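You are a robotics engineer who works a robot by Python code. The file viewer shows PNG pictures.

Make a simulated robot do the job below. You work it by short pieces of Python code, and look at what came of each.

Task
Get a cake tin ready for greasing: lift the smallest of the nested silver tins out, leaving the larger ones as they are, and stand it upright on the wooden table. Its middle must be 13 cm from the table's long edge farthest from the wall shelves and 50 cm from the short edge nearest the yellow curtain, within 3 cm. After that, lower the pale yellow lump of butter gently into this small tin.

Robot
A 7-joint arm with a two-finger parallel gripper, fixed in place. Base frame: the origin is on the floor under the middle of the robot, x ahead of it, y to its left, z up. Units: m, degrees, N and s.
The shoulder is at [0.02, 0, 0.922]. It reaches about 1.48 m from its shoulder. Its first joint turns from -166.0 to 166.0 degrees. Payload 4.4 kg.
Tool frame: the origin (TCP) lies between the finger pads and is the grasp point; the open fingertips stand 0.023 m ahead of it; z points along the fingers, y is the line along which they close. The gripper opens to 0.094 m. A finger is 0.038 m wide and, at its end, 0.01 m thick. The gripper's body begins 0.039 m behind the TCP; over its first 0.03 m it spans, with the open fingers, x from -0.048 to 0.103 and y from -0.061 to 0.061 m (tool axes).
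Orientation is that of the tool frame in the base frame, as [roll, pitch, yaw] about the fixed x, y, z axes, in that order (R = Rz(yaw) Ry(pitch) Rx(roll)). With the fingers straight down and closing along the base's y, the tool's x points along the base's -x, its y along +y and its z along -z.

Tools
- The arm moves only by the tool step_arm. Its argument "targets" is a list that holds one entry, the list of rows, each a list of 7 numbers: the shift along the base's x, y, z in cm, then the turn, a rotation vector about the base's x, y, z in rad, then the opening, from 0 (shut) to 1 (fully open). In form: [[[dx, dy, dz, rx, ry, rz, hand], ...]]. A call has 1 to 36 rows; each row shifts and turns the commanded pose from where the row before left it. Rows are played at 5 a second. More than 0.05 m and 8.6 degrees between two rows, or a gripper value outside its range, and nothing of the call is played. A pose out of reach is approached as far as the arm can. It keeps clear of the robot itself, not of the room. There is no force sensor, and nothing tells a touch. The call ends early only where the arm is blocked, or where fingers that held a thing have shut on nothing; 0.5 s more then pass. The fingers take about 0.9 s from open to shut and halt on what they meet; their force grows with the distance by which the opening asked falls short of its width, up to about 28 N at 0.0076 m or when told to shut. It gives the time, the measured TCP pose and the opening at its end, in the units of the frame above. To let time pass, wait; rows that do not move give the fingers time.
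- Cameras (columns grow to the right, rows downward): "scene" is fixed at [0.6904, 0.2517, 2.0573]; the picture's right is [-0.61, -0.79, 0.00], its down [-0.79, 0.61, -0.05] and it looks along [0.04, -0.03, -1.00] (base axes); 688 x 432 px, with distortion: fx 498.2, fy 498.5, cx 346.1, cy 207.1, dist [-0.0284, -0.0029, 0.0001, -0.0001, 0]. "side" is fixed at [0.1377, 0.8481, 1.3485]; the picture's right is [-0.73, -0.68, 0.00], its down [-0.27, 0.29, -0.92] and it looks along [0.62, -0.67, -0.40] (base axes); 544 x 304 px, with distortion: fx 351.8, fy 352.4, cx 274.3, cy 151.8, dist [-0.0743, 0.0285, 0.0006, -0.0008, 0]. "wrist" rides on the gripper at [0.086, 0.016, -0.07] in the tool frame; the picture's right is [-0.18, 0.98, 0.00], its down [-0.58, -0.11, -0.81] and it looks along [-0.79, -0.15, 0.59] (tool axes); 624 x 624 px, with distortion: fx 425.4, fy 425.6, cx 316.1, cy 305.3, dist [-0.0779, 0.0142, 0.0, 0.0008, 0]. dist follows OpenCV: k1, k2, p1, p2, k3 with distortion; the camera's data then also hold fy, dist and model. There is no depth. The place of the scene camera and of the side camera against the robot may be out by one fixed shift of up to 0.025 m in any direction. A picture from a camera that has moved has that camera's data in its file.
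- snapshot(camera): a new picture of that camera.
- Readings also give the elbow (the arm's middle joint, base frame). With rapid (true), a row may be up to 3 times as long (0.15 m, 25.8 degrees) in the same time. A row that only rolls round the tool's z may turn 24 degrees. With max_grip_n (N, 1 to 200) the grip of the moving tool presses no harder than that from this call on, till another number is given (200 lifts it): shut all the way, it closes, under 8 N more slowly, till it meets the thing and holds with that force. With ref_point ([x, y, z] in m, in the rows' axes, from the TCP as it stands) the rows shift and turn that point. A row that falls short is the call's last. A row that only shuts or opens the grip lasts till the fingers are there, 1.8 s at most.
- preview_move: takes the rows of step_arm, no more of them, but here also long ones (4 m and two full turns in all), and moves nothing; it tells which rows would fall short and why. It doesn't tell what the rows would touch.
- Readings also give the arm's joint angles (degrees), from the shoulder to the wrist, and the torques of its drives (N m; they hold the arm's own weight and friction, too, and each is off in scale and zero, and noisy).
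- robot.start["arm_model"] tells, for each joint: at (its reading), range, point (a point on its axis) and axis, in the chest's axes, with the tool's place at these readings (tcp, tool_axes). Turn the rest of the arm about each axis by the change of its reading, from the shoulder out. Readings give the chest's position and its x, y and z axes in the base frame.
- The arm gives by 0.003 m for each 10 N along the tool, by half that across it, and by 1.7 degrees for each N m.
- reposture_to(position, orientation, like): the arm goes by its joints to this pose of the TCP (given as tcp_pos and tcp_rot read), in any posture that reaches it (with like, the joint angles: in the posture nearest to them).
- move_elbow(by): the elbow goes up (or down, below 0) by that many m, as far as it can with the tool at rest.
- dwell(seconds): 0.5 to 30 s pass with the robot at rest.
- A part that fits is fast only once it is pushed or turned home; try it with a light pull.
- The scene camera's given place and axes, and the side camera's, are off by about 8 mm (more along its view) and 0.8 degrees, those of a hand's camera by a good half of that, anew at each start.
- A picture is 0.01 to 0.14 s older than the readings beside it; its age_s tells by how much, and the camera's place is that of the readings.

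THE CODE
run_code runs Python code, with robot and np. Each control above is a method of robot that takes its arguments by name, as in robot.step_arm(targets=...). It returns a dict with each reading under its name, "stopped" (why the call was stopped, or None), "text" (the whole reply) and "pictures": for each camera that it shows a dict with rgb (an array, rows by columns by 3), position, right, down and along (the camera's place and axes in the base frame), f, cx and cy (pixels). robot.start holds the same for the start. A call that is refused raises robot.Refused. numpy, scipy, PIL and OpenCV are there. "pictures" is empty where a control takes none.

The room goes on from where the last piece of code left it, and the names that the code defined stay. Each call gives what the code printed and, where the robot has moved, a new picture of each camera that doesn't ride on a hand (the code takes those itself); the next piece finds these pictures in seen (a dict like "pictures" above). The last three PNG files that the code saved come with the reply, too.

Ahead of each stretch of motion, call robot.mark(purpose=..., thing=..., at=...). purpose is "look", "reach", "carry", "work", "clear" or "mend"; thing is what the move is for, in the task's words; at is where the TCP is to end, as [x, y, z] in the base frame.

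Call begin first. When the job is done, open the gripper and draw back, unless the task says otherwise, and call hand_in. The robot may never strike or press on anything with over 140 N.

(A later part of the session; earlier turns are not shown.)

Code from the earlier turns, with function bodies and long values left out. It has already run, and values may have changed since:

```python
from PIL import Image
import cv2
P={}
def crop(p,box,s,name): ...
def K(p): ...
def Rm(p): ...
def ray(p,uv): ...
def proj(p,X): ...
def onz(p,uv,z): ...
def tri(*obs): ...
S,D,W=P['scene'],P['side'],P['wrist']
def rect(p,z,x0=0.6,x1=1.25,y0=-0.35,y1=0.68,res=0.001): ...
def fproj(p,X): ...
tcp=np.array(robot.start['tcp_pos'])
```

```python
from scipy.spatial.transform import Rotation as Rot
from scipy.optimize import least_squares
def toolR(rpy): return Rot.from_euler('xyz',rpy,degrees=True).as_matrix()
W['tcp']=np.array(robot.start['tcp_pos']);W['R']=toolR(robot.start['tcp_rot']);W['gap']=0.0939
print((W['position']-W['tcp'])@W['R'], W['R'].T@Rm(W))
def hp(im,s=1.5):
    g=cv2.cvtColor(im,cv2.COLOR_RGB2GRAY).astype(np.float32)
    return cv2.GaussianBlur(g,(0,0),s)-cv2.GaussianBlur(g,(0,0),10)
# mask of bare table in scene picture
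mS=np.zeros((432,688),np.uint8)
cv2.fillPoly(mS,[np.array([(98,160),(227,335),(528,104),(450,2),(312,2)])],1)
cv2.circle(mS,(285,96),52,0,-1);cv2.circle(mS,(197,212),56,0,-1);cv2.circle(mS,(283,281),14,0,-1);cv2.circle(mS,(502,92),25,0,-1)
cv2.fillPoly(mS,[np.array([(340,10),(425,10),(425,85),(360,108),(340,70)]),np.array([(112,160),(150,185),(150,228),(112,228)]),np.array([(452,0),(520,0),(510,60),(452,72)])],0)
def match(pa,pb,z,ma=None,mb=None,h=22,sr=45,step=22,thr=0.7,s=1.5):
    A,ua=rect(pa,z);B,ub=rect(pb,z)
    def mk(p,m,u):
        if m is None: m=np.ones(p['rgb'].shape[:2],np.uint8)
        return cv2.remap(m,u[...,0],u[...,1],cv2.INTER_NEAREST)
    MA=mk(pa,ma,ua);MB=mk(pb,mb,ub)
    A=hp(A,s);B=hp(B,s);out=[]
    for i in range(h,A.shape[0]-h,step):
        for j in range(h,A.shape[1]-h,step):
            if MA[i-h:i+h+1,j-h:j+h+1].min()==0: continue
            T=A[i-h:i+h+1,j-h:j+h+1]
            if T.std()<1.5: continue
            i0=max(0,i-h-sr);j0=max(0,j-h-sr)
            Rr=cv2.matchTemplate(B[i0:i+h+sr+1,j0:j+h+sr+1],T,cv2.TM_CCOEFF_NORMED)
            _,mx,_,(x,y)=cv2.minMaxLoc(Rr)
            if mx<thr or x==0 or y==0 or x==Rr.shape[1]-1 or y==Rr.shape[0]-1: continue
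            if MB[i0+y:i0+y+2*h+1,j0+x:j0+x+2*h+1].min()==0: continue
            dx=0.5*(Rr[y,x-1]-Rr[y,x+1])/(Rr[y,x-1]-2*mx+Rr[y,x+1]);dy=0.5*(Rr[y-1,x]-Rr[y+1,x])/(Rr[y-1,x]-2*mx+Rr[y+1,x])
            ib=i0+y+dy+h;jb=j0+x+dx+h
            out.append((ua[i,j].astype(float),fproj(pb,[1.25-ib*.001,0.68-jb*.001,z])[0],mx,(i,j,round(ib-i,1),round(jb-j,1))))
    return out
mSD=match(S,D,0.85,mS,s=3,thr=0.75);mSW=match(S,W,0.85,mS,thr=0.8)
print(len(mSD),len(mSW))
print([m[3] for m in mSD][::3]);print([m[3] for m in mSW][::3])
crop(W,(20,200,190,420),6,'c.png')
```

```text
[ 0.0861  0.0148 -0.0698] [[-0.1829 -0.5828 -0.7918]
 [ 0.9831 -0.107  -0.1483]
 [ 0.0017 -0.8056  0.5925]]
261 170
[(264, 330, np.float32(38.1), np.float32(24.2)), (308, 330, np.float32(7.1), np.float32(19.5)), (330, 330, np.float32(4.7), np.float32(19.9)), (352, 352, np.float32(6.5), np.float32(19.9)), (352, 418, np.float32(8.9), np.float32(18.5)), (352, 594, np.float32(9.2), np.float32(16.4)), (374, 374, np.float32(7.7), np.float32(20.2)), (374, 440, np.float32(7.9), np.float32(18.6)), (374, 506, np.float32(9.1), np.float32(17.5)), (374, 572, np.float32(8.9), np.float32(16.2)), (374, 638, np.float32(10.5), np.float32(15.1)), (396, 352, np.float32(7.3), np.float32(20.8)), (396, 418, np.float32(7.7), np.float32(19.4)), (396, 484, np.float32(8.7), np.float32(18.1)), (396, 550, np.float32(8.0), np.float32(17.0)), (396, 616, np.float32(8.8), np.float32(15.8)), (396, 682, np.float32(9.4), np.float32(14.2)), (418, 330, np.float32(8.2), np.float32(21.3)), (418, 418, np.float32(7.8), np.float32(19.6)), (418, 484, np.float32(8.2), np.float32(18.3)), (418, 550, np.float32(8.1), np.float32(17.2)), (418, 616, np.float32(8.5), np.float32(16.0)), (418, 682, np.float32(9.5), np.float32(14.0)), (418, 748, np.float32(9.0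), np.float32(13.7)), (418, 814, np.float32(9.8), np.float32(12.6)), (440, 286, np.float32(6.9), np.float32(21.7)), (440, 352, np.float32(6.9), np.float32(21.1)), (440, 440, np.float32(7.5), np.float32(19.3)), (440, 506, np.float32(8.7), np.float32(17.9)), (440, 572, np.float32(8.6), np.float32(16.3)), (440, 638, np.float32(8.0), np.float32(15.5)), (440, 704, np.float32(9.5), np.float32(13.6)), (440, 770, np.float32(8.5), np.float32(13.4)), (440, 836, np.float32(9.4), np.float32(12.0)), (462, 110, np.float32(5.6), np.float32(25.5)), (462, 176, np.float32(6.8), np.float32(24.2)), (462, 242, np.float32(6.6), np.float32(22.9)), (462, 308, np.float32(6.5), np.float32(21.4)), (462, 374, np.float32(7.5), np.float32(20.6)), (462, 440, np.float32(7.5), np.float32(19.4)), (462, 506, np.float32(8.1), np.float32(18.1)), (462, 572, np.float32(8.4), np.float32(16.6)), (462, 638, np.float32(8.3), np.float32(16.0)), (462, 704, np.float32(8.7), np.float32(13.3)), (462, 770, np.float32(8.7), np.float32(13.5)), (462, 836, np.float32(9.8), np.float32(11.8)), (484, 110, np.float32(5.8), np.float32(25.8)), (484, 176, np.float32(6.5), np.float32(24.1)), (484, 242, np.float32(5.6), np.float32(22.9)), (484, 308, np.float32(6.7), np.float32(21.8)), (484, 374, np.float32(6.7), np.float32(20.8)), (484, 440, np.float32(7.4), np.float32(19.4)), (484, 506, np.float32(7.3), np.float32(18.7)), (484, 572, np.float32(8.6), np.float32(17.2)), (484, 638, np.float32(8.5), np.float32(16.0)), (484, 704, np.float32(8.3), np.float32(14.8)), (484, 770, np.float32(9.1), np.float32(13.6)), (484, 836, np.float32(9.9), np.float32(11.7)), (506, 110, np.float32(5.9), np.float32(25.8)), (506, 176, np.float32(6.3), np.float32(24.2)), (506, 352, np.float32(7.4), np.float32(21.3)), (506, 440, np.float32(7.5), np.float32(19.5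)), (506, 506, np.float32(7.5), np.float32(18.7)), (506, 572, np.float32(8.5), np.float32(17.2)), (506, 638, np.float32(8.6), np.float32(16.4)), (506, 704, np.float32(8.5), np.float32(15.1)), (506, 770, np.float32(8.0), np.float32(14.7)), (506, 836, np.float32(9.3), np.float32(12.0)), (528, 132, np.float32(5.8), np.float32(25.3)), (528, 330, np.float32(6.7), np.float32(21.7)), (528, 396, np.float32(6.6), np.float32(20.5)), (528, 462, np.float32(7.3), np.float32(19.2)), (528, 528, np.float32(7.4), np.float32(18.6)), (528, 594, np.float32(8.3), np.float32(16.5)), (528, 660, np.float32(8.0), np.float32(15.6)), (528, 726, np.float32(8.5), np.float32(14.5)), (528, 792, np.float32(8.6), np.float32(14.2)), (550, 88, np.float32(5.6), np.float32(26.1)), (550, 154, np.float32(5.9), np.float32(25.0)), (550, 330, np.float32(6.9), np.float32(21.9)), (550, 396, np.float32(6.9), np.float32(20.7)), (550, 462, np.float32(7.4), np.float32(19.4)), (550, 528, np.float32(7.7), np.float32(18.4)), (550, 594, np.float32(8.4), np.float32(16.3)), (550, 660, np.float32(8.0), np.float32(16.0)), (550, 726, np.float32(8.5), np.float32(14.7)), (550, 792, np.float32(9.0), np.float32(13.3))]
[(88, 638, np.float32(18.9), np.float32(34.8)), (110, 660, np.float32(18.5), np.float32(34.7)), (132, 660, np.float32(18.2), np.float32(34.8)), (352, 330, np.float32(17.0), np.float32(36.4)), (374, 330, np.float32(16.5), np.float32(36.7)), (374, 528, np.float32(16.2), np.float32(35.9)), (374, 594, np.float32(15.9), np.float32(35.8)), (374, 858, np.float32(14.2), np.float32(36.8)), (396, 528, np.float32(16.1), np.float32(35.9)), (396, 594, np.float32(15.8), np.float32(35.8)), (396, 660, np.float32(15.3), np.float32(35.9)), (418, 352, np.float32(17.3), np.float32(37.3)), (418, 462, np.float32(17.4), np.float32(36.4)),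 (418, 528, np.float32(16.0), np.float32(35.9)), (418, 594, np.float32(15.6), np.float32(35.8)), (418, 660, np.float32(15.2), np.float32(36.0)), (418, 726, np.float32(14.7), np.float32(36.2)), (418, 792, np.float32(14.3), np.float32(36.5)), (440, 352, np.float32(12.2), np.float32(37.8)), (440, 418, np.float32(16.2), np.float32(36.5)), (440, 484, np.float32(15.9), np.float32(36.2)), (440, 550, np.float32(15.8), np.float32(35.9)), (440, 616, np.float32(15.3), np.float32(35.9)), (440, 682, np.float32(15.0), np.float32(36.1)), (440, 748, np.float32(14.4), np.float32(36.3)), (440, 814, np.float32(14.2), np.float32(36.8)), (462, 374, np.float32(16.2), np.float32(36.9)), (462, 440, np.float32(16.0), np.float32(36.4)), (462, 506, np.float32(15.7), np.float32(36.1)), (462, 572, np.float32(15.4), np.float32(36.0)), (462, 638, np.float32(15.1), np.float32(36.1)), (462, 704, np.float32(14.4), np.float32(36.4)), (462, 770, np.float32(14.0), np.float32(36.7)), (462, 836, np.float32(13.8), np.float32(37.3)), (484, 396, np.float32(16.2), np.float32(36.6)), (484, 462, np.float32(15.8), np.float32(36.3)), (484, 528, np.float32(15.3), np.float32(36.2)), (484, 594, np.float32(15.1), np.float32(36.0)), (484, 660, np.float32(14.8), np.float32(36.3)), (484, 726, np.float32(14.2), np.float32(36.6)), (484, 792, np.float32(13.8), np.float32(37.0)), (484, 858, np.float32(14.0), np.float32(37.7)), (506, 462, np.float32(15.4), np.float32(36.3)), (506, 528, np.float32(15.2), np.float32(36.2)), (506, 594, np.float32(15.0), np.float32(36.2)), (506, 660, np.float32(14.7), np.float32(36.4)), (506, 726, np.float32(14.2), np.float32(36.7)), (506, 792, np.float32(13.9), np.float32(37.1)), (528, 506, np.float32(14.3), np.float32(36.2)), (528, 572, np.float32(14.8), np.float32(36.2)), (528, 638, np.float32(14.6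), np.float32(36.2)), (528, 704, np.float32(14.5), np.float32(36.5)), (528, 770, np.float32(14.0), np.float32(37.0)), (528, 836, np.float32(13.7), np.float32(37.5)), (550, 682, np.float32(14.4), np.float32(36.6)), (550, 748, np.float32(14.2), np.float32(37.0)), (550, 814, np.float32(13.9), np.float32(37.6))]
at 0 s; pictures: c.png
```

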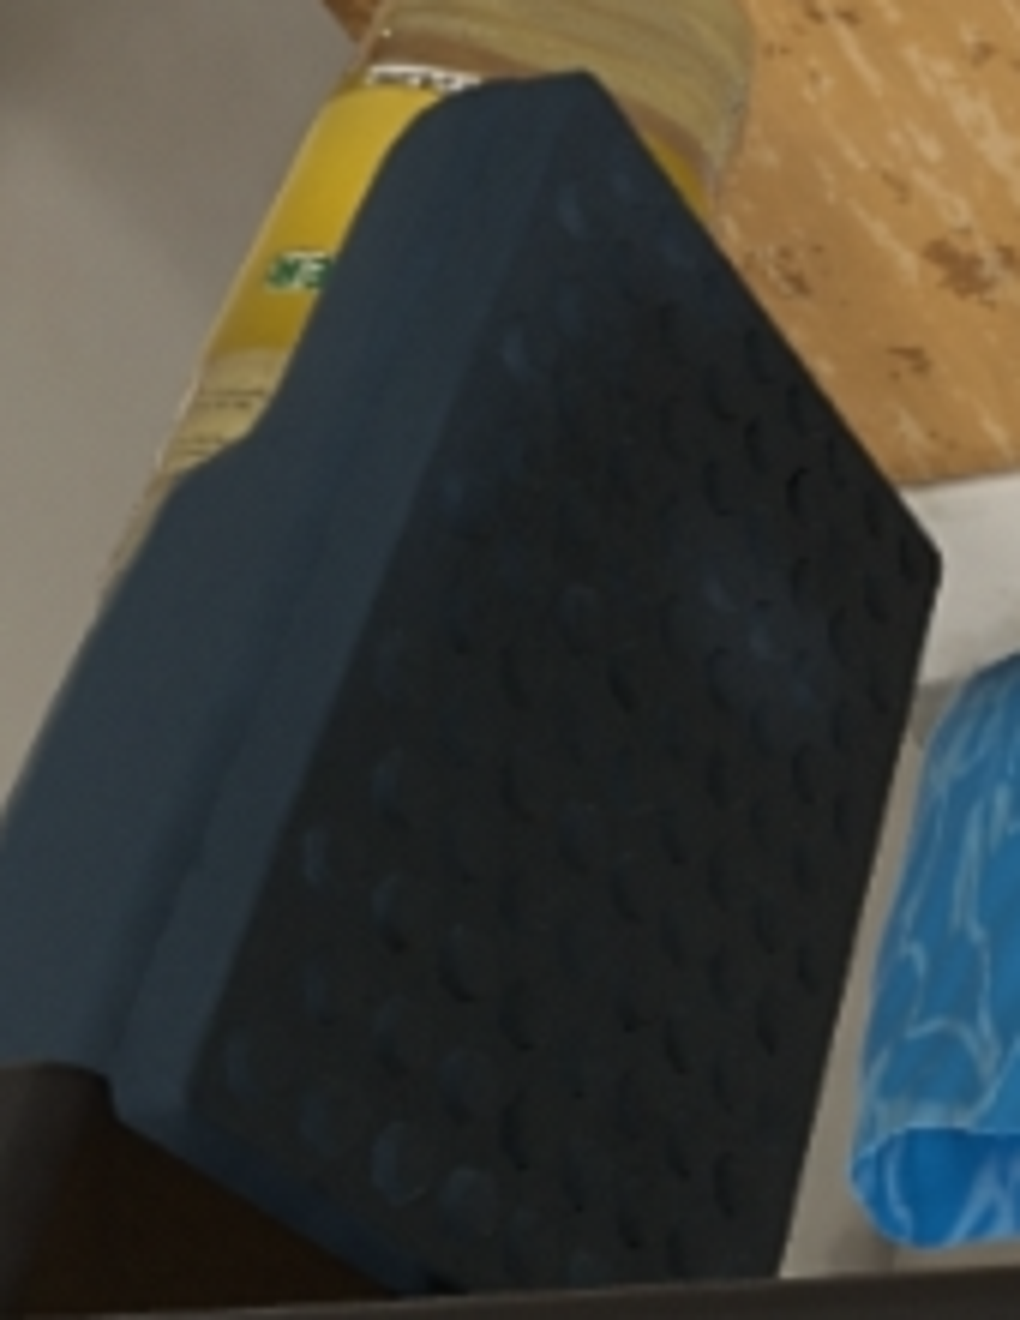

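```python
def orth(M):
    u,_,vt=np.linalg.svd(M);return u@vt
am=robot.start['arm_model']
R0=orth(np.array(am['tool_axes']).T); t0=np.array(am['tcp'])+[0,0,0.922]
MT=(W['position']-t0)@R0; MR=R0.T@orth(Rm(W)); print(MT)
def toolpose(p):
    R=orth(Rm(p))@MR.T; return p['position']-R@MT,R
def mk(p,pos,R):
    q=dict(p);q['position']=pos;q['right'],q['down'],q['along']=R.T;return q
def corrF(p,d): return mk(p,p['position']+d[:3],Rot.from_rotvec(d[3:6]).as_matrix()@orth(Rm(p)))
def corrW(p,d,e=None):
    t,R=toolpose(p)
    if e is not None: t=t+e[:3];R=Rot.from_rotvec(e[3:]).as_matrix()@R
    return mk(p,t+R@(MT+d[:3]),R@Rot.from_rotvec(d[3:6]).as_matrix()@MR)
def cp(x,y,ox,oy,s): return np.array([x/s+ox-.5,y/s+oy-.5])
# finger points in tool frame: (sx,sy,dy) , pixel
fW=[((1,1),cp(222,120,440,130,5)),((-1,1),cp(150,615,440,130,5)),((1,-1),cp(590,66,20,200,6)),((-1,-1),cp(945,560,20,200,6))]
fD=[((-.019,.057),cp(194,866,325,0,14)),((.019,.057),cp(372,890,325,0,14)),((.019,.0475),cp(397,886,325,0,14)),((-.019,-.0475),cp(484,810,325,0,14)),((.019,-.057),cp(675,828,325,0,14))]
pairs=[('S','D',mSD,0.0012),('S',0,mSW,0.0007)]
WV=[W]
def cams(x):
    c={'S':corrF(S,x[0:6]+np.r_[x[18:21],0,0,0]),'D':corrF(D,x[6:12]+np.r_[x[18:21],0,0,0])}
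    for i,w in enumerate(WV): c[i]=corrW(w,x[12:18],x[25+6*i:31+6*i])
    return c
extra=[]
def res(x):
    c=cams(x);z=x[21];r=[]
    for a,b,m,sg in pairs:
        r.append(((onz(c[a],[k[0] for k in m],z)-onz(c[b],[k[1] for k in m],z))[:,:2]/sg).ravel())
    cw=corrW(W,x[12:18])
    for (sx,sy),uv in fW: r.append((fproj(cw,t0+R0@[sx*(.019+x[22]),sy*(.0473+x[23]),.023+x[24]])[0]-uv)/1.0)
    for (a,b),uv in fD: r.append((fproj(c['D'],t0+R0@[a,b,.023])[0]-uv)/0.6)
    for f in extra: r.append(f(x,c))
    r=np.concatenate(r); r=np.sign(r)*np.sqrt(4*np.log1p(r*r/4))
    sg=np.r_[[.006]*3,[.009]*3,[.006]*3,[.009]*3,[.004]*3,[.006]*3,[.012]*3,1,.0005,.0004,.0005,([.0005]*3+[.001]*3)*len(WV)]
    x0=np.zeros(len(x));x0[21]=.85
    return np.r_[r,(x-x0)/sg]
x=np.zeros(31);x[21]=.85
def solve(x):
    s=least_squares(res,x,x_scale=0.005);cov=np.linalg.inv(s.jac.T@s.jac);sd=np.sqrt(np.diag(cov))
    x=s.x
    print('cost',s.cost,len(s.fun));print('S',x[:6]);print('D',x[6:12]);print('W',x[12:18],sd[12:18]);print('shift',x[18:21],'z',x[21],sd[21],'finger',x[22:25]);print(x[25:].reshape(-1,6))
    return x
x=solve(x);C=cams(x)
cw=corrW(W,x[12:18])
for (sx,sy),uv in fW: print(fproj(cw,t0+R0@[sx*(.019+x[22]),sy*(.0473+x[23]),.023+x[24]])[0]-uv)
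for (a,b),uv in fD: print(fproj(C['D'],t0+R0@[a,b,.023])[0]-uv)
for n,k in zip('abc',('S','D',0)): Image.fromarray(rect(C[k],x[21])[0]).save(n+'.png')
```

```text
[ 0.0861  0.0156 -0.07  ]
cost 90.81065957326851 911
S [-0.0037 -0.001   0.0014 -0.0252 -0.0001  0.0022]
D [ 0.0025  0.0008 -0.0034 -0.0104  0.     -0.0046]
W [-0.0028  0.0036  0.0063  0.0007 -0.0059  0.0014] [0.0006 0.0004 0.0007 0.0015 0.0014 0.0028]
shift [-0.0048 -0.0008 -0.0082] z 0.8412624693743708 0.002514360182932645 finger [-0.0006  0.0001 -0.    ]
[[ 0.0001  0.0001 -0.0001 -0.0001 -0.0002  0.    ]]
[ 0.1321 -0.3278]
[-0.2663  4.4962]
[0.0265 0.0043]
[ 0.061 -0.414]
[-0.6003  0.0815]
[-0.2049  0.2165]
[0.0378 0.0798]
[-0.0849  0.0069]
[ 0.5653 -0.005 ]
at 0 s; pictures: a.png, b.png, c.png
```

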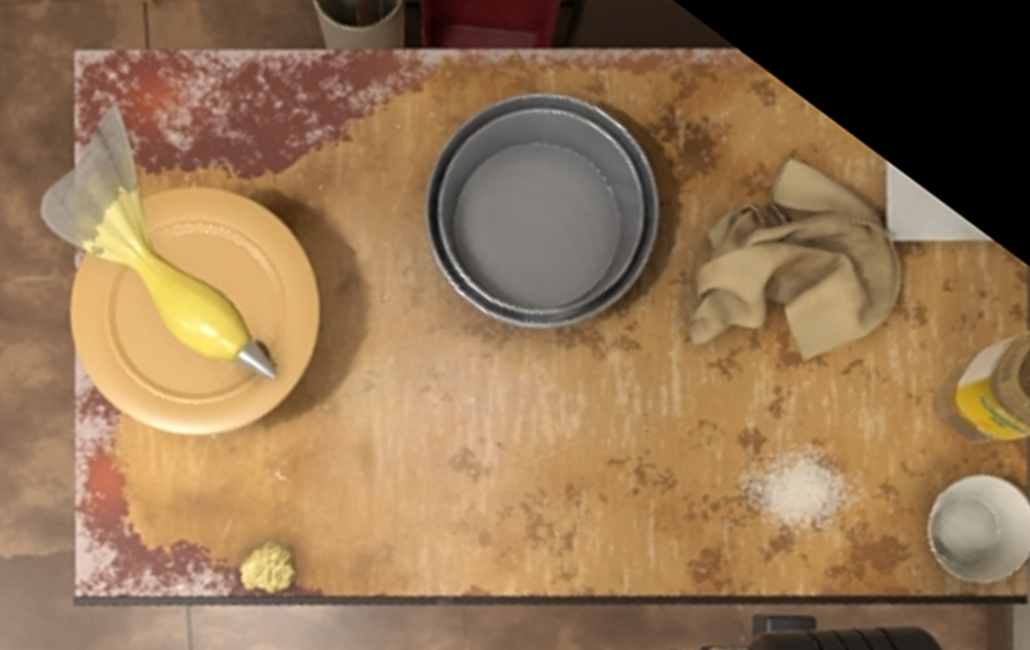

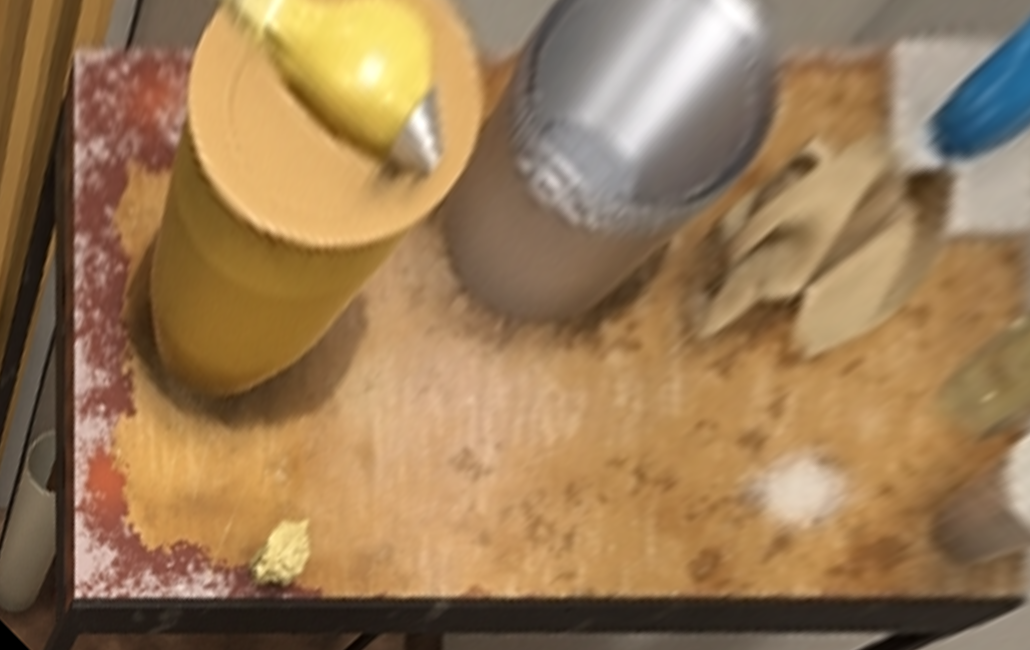

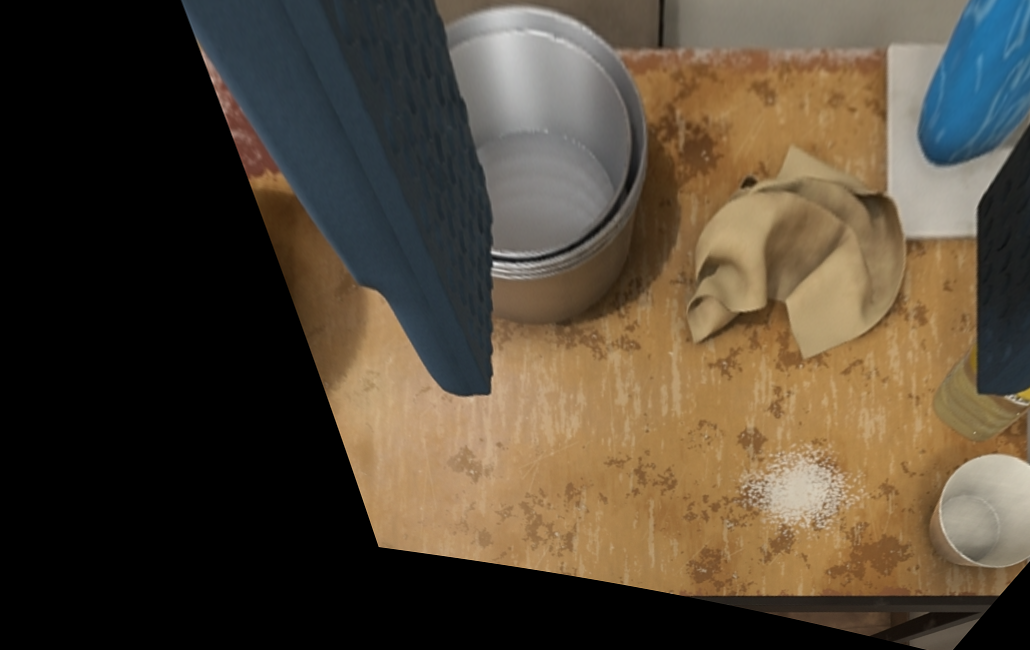

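```python
from scipy.ndimage import map_coordinates
def circ(c,n=180,a=None):
    a=np.linspace(0,2*np.pi,n,endpoint=False) if a is None else np.asarray(a)
    return np.c_[c[0]+c[3]*np.cos(a),c[1]+c[3]*np.sin(a),np.full(len(a),c[2])]
def ridge(p,c0,r0,w=2.5):
    g=p['rgb'].astype(float)[...,2];out=[]
    for a in np.linspace(0,2*np.pi,72,endpoint=False):
        rr=np.arange(r0-w,r0+w,0.05);u=c0[0]+rr*np.cos(a);v=c0[1]+rr*np.sin(a)
        f=map_coordinates(g,[v,u],order=3);k=f.argmax()
        if 0<k<len(rr)-1: out.append((u[k],v[k]))
    return np.array(out)
sS=ridge(S,cp(535,517,225,40,9),40.8);sL=ridge(S,cp(536,512,225,40,9),46)
wS=np.array([cp(a,b,350,190,7) for a,b in [(780,325),(226,690),(590,921),(400,886),(900,864),(400,447),(600,354)]])
wL=np.array([cp(a,b,350,190,7) for a,b in [(780,290),(165,690),(590,967),(300,900),(900,915),(400,405)]])
def fitc(obs,c0):
    def f(c): return np.concatenate([np.linalg.norm(onz(p,uv,c[2])[:,:2]-c[:2],axis=1)-c[3] for p,uv in obs])*1000
    s=least_squares(f,c0,loss='soft_l1',f_scale=.5);return s.x,np.std(s.fun)
cS,e=fitc([(C['S'],sS),(C[0],wS)],[1.02,.14,.91,.09]);print(cS,e)
cL,e=fitc([(C['S'],sL),(C[0],wL)],[1.02,.14,.91,.1]);print(cL,e)
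bS=np.array([cp(a,b,225,40,9) for a,b in [(550,266),(380,328),(690,302),(252,560),(858,560),(780,762),(300,410)]])
bW=np.array([cp(a,b,350,190,7) for a,b in [(378,663),(425,683),(495,698),(573,705),(680,693),(762,670),(290,590)]])
cB,e=fitc([(C['S'],bS),(C[0],bW)],[1.02,.14,.85,.08]);print(cB,e)
def over(p,pts,box,s,name,cols=None):
    im=np.array(Image.fromarray(p['rgb']).crop(box).resize(((box[2]-box[0])*s,(box[3]-box[1])*s),Image.BICUBIC))
    cols=[(255,0,0),(0,255,0),(0,200,255),(255,255,0),(255,0,255)]
    for k,X in enumerate(pts):
        for u in (fproj(p,X)+.5-box[:2])*s:
            if abs(u).max()<5000: cv2.circle(im,(int(u[0]),int(u[1])),1,cols[k%5],-1)
    Image.fromarray(im).save(name)
cs=[circ(cS),circ(cL),circ(cB)]
over(C['S'],cs,(225,40,345,155),9,'a.png');over(C['D'],cs,(180,115,270,175),12,'b.png');over(C[0],cs,(350,190,510,340),7,'c.png')
```

```text
[1.0193 0.1457 0.9077 0.0951] 0.44744983691729534
[1.019  0.1458 0.9124 0.1082] 0.3858374716498073
[1.0205 0.1447 0.8546 0.0817] 0.4163482882679491
at 0 s; pictures: a.png, b.png, c.png
```

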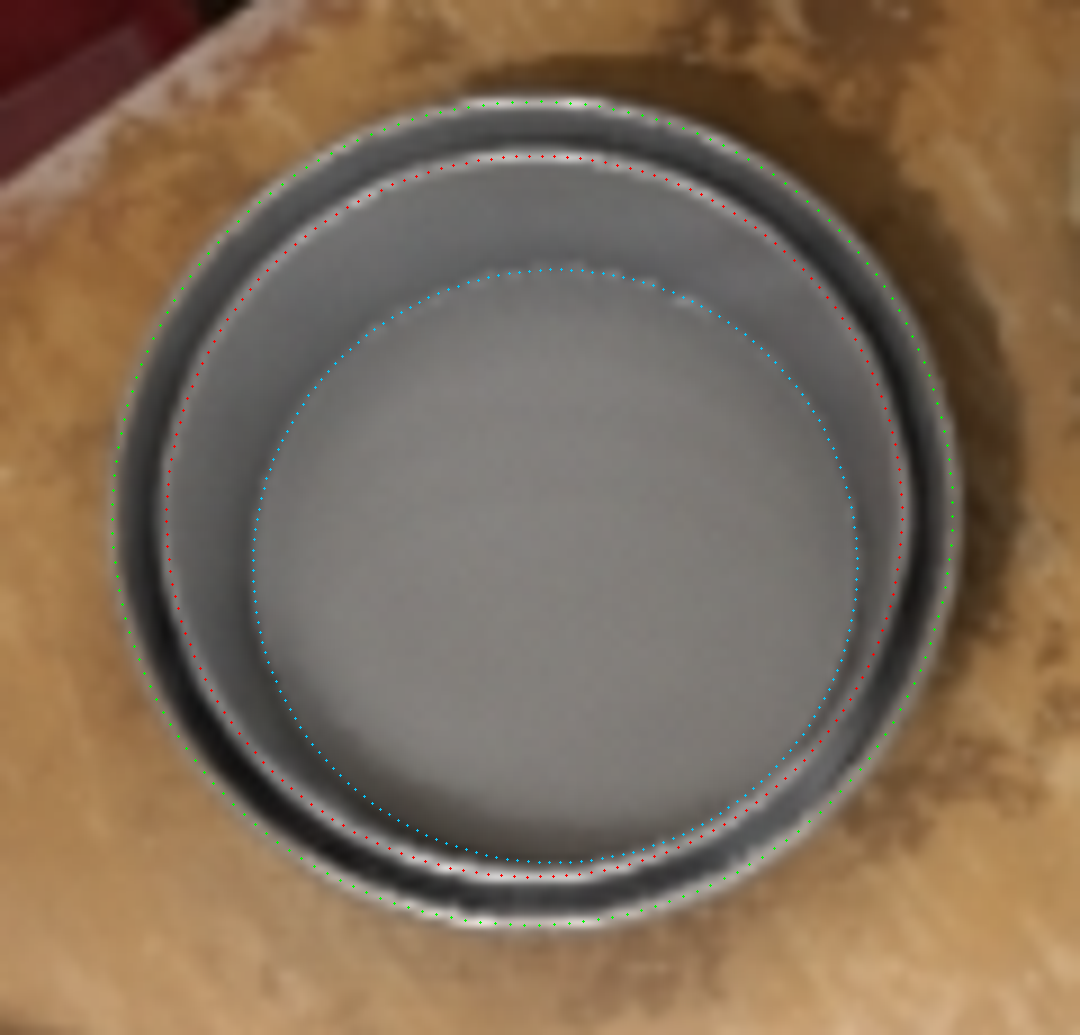

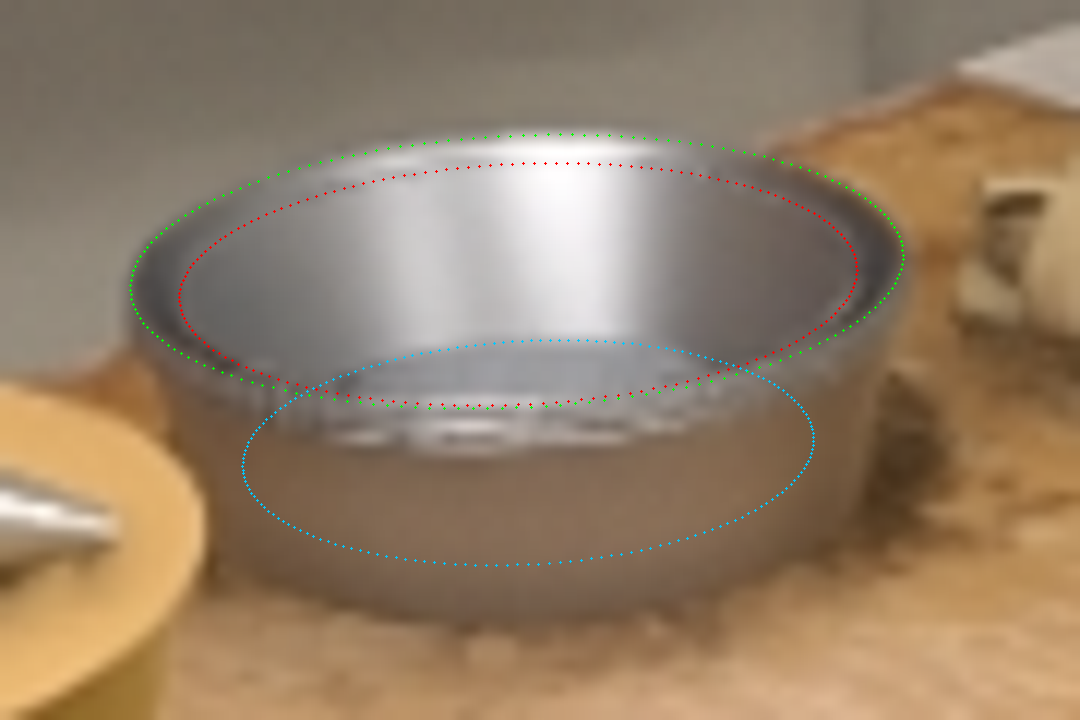

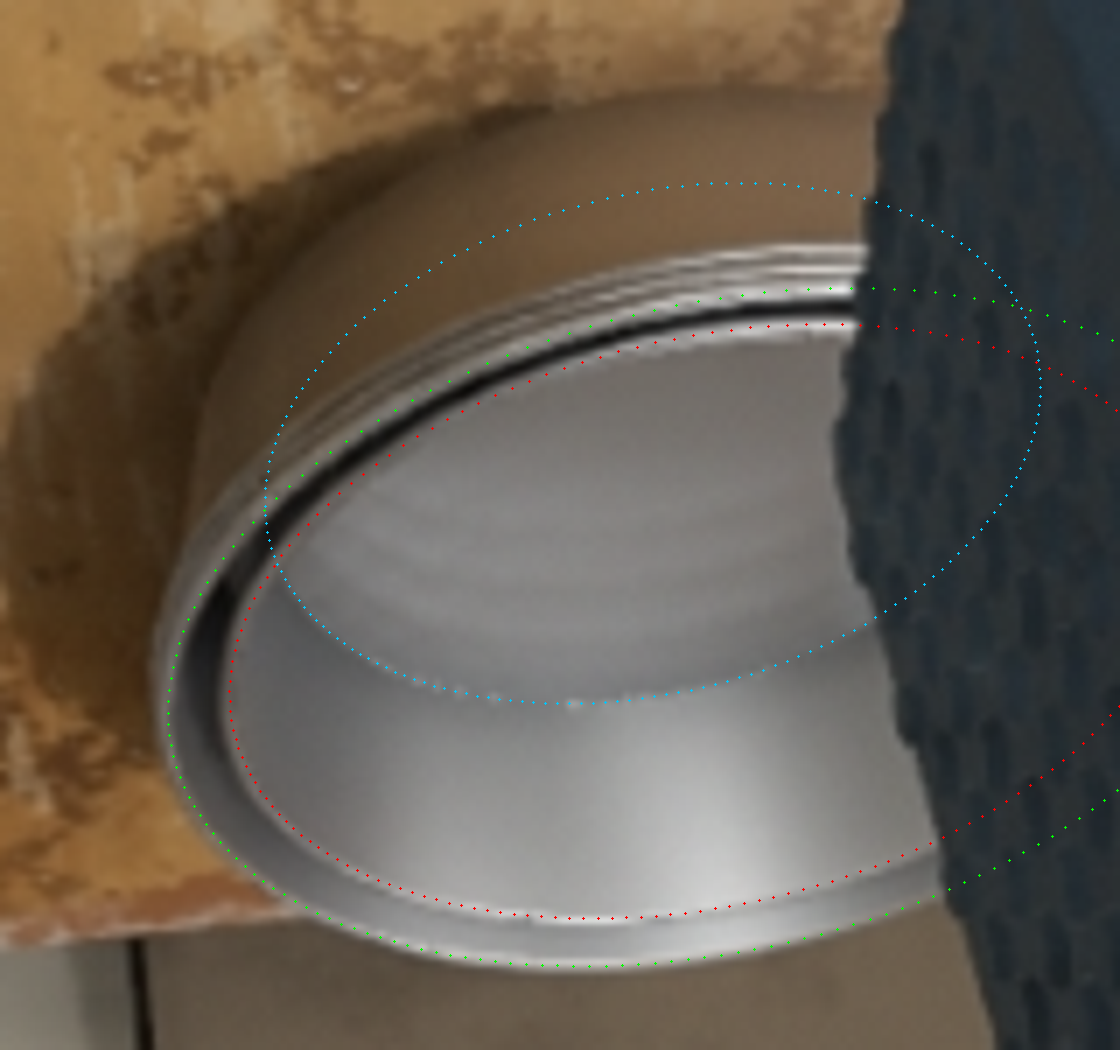

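```python
cw=corrW(W,x[12:18])
def ontoolx(uv,xx=0.0185):
    d=R0.T@ray(cw,uv);o=R0.T@(cw['position']-t0);return o+d*(xx-o[0])/d[0]
for q in [(222,120),(340,96),(415,108),(455,155),(575,372),(660,394),(750,530),(915,850),(580,1040)]:
    print(q,(ontoolx(cp(*q,440,130,5))-[0,.047,.023])*1000)
for q in [(590,66),(460,92),(395,150),(255,430),(178,480),(2,815),(185,1115)]:
    print(q,(ontoolx(cp(*q,20,200,6))-[0,-.047,.023])*1000)
Rd=np.diag([-1.,1,-1])
def Rx(a): return Rot.from_euler('x',a,degrees=True).as_matrix()
def Rz(a): return Rot.from_euler('z',a,degrees=True).as_matrix()
cur={'p':t0.copy(),'R':R0.copy(),'h':1.0}
def bez(pts,n=400):
    pts=np.array(pts,float);t=np.linspace(0,1,n)[:,None,None];q=np.repeat(pts[None],n,0)
    while q.shape[1]>1: q=q[:,:-1]*(1-t)+q[:,1:]*t
    return q[:,0]
def plan(pts,n,R=None,h=None,st=None,rs=(0,1),hs=(0,1)):
    st=st or cur
    R=st['R'] if R is None else R;h=st['h'] if h is None else h
    c=bez([st['p']]+list(pts));L=np.r_[0,np.cumsum(np.linalg.norm(np.diff(c,axis=0),axis=1))]
    t=np.linspace(0,1,n+1);s=(1-np.cos(np.pi*t))/2
    Pp=np.array([np.interp(s*L[-1],L,c[:,k]) for k in range(3)]).T
    rv=Rot.from_matrix(R@st['R'].T).as_rotvec()
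    sr=np.clip((s-rs[0])/(rs[1]-rs[0]),0,1);sh=np.clip((t-hs[0])/(hs[1]-hs[0]),0,1)
    rows=[[*((Pp[i+1]-Pp[i])*100),*(rv*(sr[i+1]-sr[i])),st['h']+(h-st['h'])*sh[i+1]] for i in range(n)]
    return [[float(v) for v in r] for r in rows],{'p':Pp[-1],'R':R,'h':h},Pp
def go(pl,**kw):
    global cur
    r=robot.step_arm(targets=[pl[0]],**kw);cur=pl[1];print(r['text']);print('aim',cur['p']);return r
Rg=Rx(-13)@Rd; H=0.014/0.094
pl=plan([(0.93,0.07,1.12),(1.019,0.08,0.96)],16,Rg,H,hs=(0,.7))
print(np.abs(np.array(pl[0])).max(0));print(robot.preview_move(targets=[pl[0]])['text'])
```

```text
(222, 120) [18.5     0.3438 -0.1992]
(340, 96) [18.5     5.9669  0.4078]
(415, 108) [18.5     8.9491 -1.2446]
(455, 155) [18.5     9.6266 -5.0316]
(575, 372) [ 18.5     10.0111 -19.9144]
(660, 394) [ 18.5    12.79  -21.765]
(750, 530) [ 18.5     13.4363 -29.6145]
(915, 850) [ 18.5     13.3807 -44.9179]
(580, 1040) [ 18.5      0.2032 -50.9257]
(590, 66) [18.5    -0.3772 -0.078 ]
(460, 92) [18.5    -7.0215 -0.2862]
(395, 150) [18.5    -9.2082 -3.6015]
(255, 430) [ 18.5     -9.8471 -19.9817]
(178, 480) [ 18.5    -12.6851 -22.1895]
(2, 815) [ 18.5    -13.7629 -38.2097]
(185, 1115) [ 18.5     -0.0127 -51.4655]
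[4.3184 0.5698 2.7837 0.0221 0.     0.     0.924 ]
every row is in reach
at 0 s; pictures: scene, side
```

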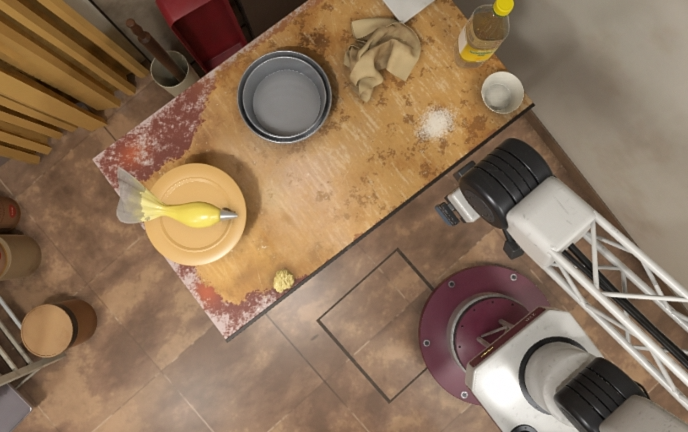

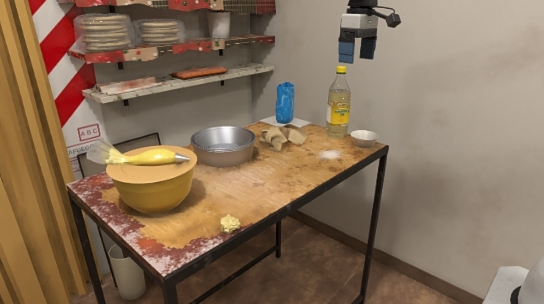

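```python
robot.mark(purpose='reach',thing='smallest silver tin',at=[1.005,0.09,0.965])
pl=plan([(0.93,0.08,1.13),(1.005,0.09,0.965)],17,Rg,H,hs=(0,.7))
print(np.linalg.norm(np.array(pl[0])[:,:3],axis=1).max())
r=go(pl)
def snap(c='wrist'): return robot.snapshot(camera=c)['pictures'][c]
W1=snap();t,R=toolpose(W1);print(t,Rot.from_matrix(R@Rg.T).as_rotvec(degrees=True))
over(corrW(W1,x[12:18]),cs,(0,0,624,624),2,'c.png')
```

```text
4.550732635283099
clock: 3.9
tcp_pos: [1.0067, 0.0895, 0.9641]
tcp_rot: [-166.9, -0.2, 179.8]
finger_gap: 0.0141
joint angles: [-7.5, 28.8, 16.7, 76.1, -14.8, 61.2, 15.0]
joint torques: [1.3, -66.82, -46.34, -24.35, -0.38, 0.41, 0.54]
elbow: [0.4542, 0.0584, 1.418]
joints allow a turn about the tool's z of: [150.0, -180.0]
chest position: [-0.001, -0.0014, 0.9232]
chest axes: [[1.0, 0.0, 0.0], [0.0, 1.0, 0.0], [0.0, 0.0, 1.0]]
aim [1.005 0.09  0.965]
[1.0058 0.0895 0.9631] [-0.0236  0.1848 -0.1885]
at 4 s; pictures: scene, side, c.png
```

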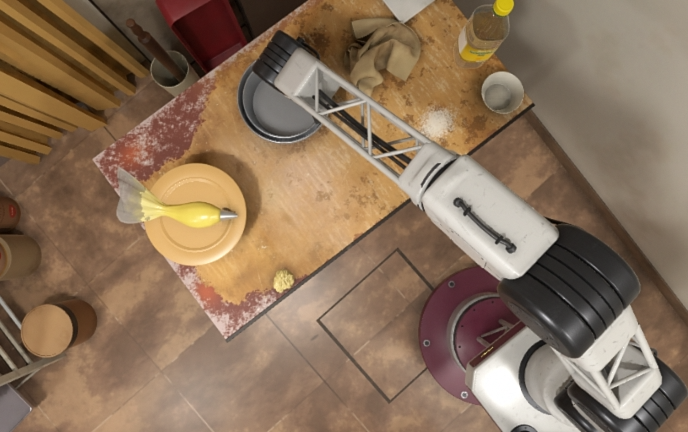

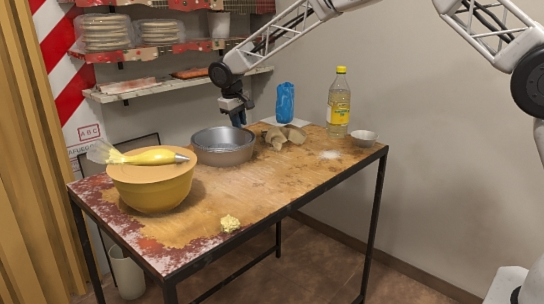

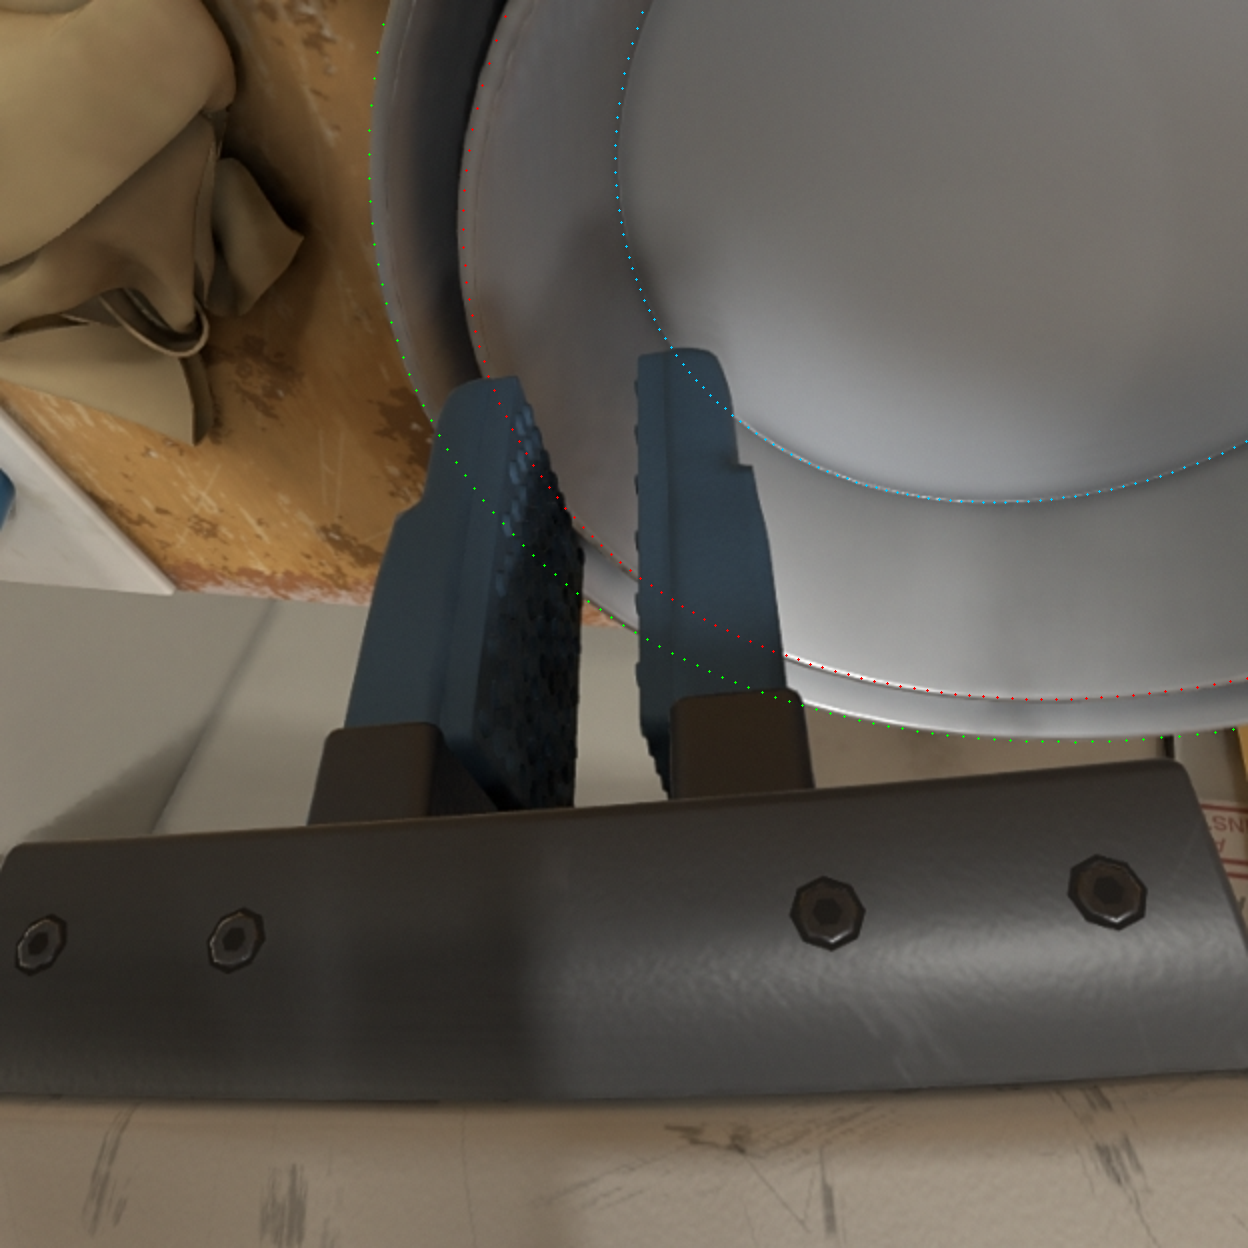

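```python
w1=corrW(W1,x[12:18])
def enh(p,box,s,name,lo=20,hi=150):
    a=np.clip((p['rgb'].astype(float)-lo)/(hi-lo),0,1)*255
    crop(a.astype(np.uint8),box,s,name)
enh(W1,(170,30,330,200),7,'a.png');enh(W1,(400,230,580,385),6,'b.png',80,230)
for u in range(182,246,2): print(u,W1['rgb'][98:103,u].mean(0).round(), [round(np.linalg.norm(onz(w1,(u,100),z)[:2]-cS[:2])*1000,1) for z in (cS[2],cL[2])])
cw=corrW(W,x[12:18])
for q in [(517,376),(639,355)]: print(ontoolx(cp(*q,0,0,2))*1000)
```

```text
182 [103.  77.  47.] [np.float64(111.3), np.float64(109.1)]
184 [97. 75. 52.] [np.float64(110.7), np.float64(108.4)]
186 [99. 92. 81.] [np.float64(110.0), np.float64(107.8)]
188 [94. 89. 84.] [np.float64(109.3), np.float64(107.1)]
190 [92. 86. 80.] [np.float64(108.6), np.float64(106.5)]
192 [87. 80. 73.] [np.float64(107.9), np.float64(105.8)]
194 [83. 75. 68.] [np.float64(107.3), np.float64(105.2)]
196 [79. 70. 61.] [np.float64(106.6), np.float64(104.6)]
198 [77. 68. 60.] [np.float64(105.9), np.float64(103.9)]
200 [74. 65. 57.] [np.float64(105.3), np.float64(103.3)]
202 [69. 61. 54.] [np.float64(104.6), np.float64(102.7)]
204 [62. 56. 50.] [np.float64(104.0), np.float64(102.0)]
206 [56. 51. 46.] [np.float64(103.3), np.float64(101.4)]
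208 [50. 46. 43.] [np.float64(102.6), np.float64(100.8)]
210 [45. 43. 40.] [np.float64(102.0), np.float64(100.2)]
212 [41. 39. 38.] [np.float64(101.3), np.float64(99.6)]
214 [38. 38. 36.] [np.float64(100.7), np.float64(98.9)]
216 [35. 36. 35.] [np.float64(100.0), np.float64(98.3)]
218 [35. 35. 34.] [np.float64(99.4), np.float64(97.7)]
220 [34. 35. 35.] [np.float64(98.8), np.float64(97.1)]
222 [33. 34. 34.] [np.float64(98.1), np.float64(96.5)]
224 [31. 31. 32.] [np.float64(97.5), np.float64(95.9)]
226 [29. 29. 30.] [np.float64(96.8), np.float64(95.3)]
228 [32. 30. 28.] [np.float64(96.2), np.float64(94.7)]
230 [88. 82. 76.] [np.float64(95.6), np.float64(94.1)]
232 [93. 88. 81.] [np.float64(94.9), np.float64(93.5)]
234 [99. 94. 87.] [np.float64(94.3), np.float64(92.9)]
236 [98. 89. 82.] [np.float64(93.7), np.float64(92.3)]
238 [91. 83. 76.] [np.float64(93.1), np.float64(91.7)]
240 [95. 87. 81.] [np.float64(92.5), np.float64(91.1)]
242 [93. 86. 82.] [np.float64(91.8), np.float64(90.6)]
244 [92. 86. 83.] [np.float64(91.2), np.float64(90.0)]
[18.5    -7.7919 22.6375]
[18.5     7.8246 22.9863]
at 4 s; pictures: a.png, b.png
```

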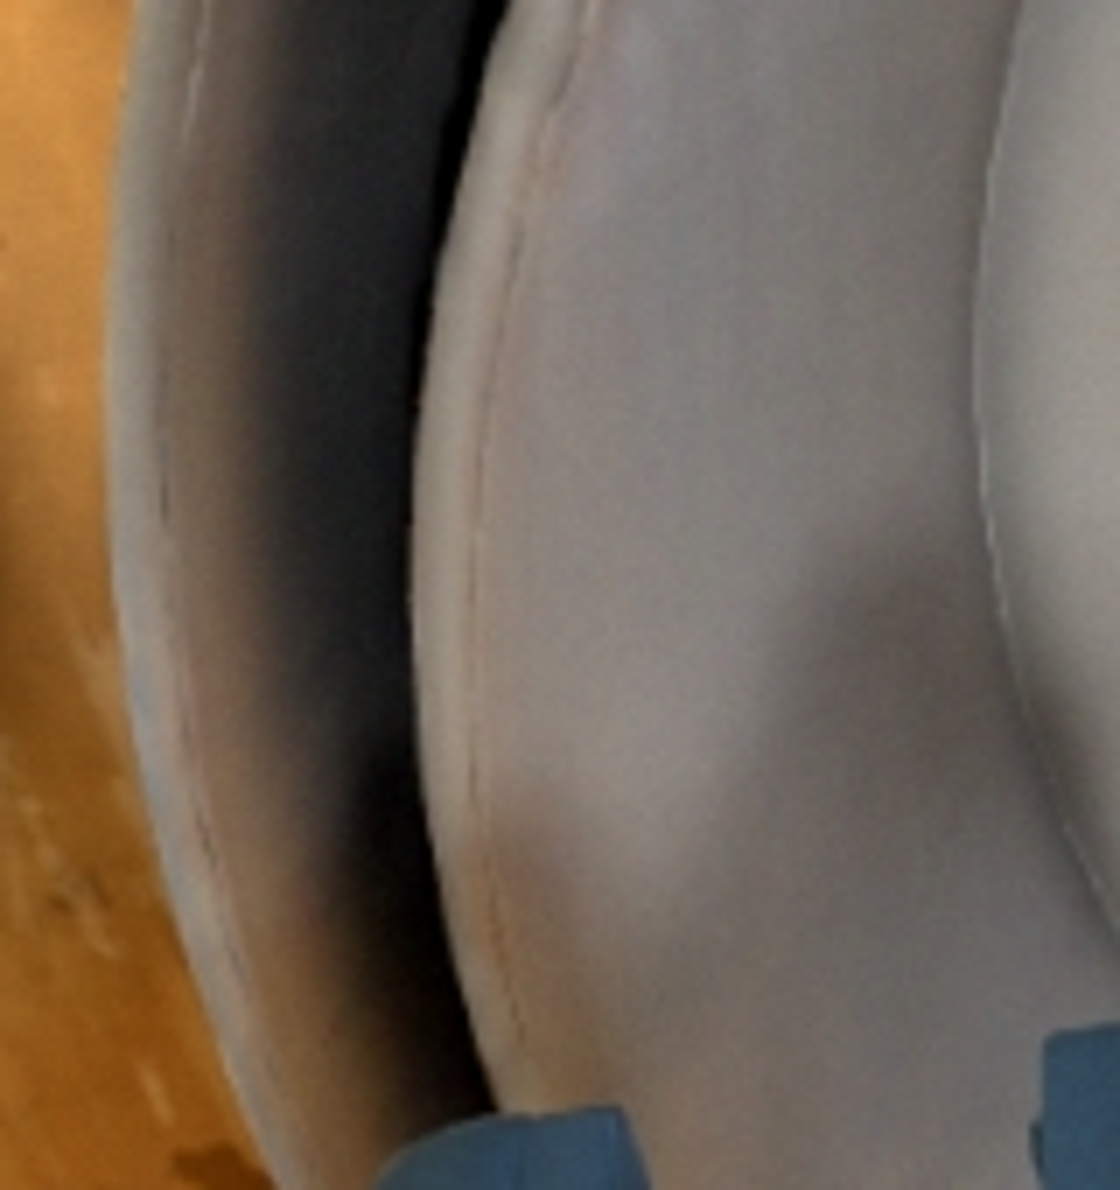

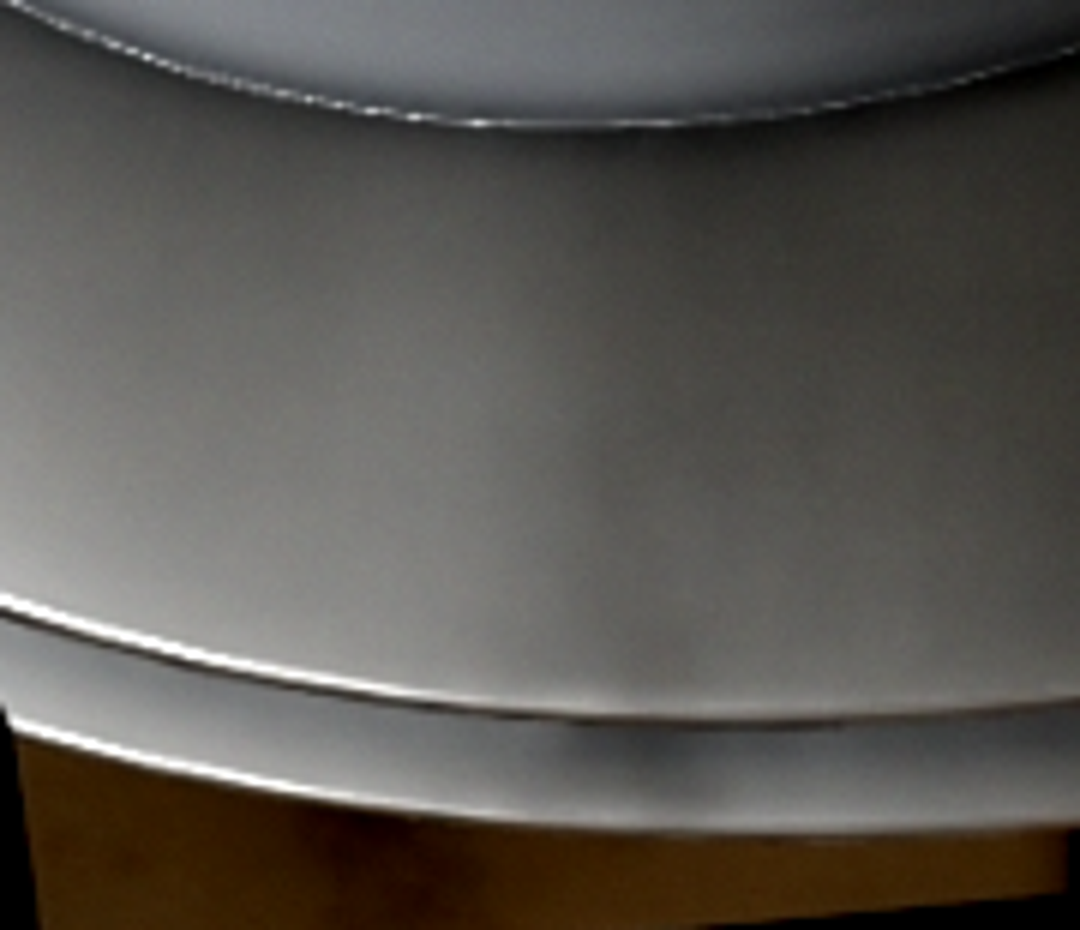

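```python
def chain(*specs):
    st=cur;rows=[];PP=[]
    for a,k in specs:
        r_,st,pp=plan(*a,st=st,**k);rows+=r_;PP.append(pp)
    return rows,st,np.vstack(PP)
robot.mark(purpose='work',thing='smallest silver tin',at=[1.019,0.0725,0.905])
pl=chain((([(1.0185,0.089,0.92),(1.0185,0.084,0.907)],6),{}),(([(1.0185,0.073,0.907)],5),{}))
r=go(pl)
W2=snap();t,R=toolpose(W2);print(t,Rot.from_matrix(R@Rg.T).as_rotvec(degrees=True))
w2=corrW(W2,x[12:18])
over(w2,cs,(0,0,624,624),2,'c.png')
```

```text
clock: 6.6
tcp_pos: [1.0193, 0.0727, 0.9071]
tcp_rot: [-166.9, -0.2, 179.8]
finger_gap: 0.0141
joint angles: [-6.5, 31.4, 18.0, 75.2, -15.3, 58.0, 15.0]
joint torques: [3.42, -65.93, -45.65, -23.37, -0.27, 0.38, 0.51]
elbow: [0.4811, 0.0523, 1.3909]
joints allow a turn about the tool's z of: [150.0, -180.0]
chest position: [-0.001, -0.0014, 0.9232]
chest axes: [[1.0, 0.0, 0.0], [0.0, 1.0, 0.0], [0.0, 0.0, 1.0]]
aim [1.0185 0.073  0.907 ]
[1.0186 0.0738 0.9077] [-0.0371  0.2398 -0.1996]
at 7 s; pictures: scene, side, c.png
```

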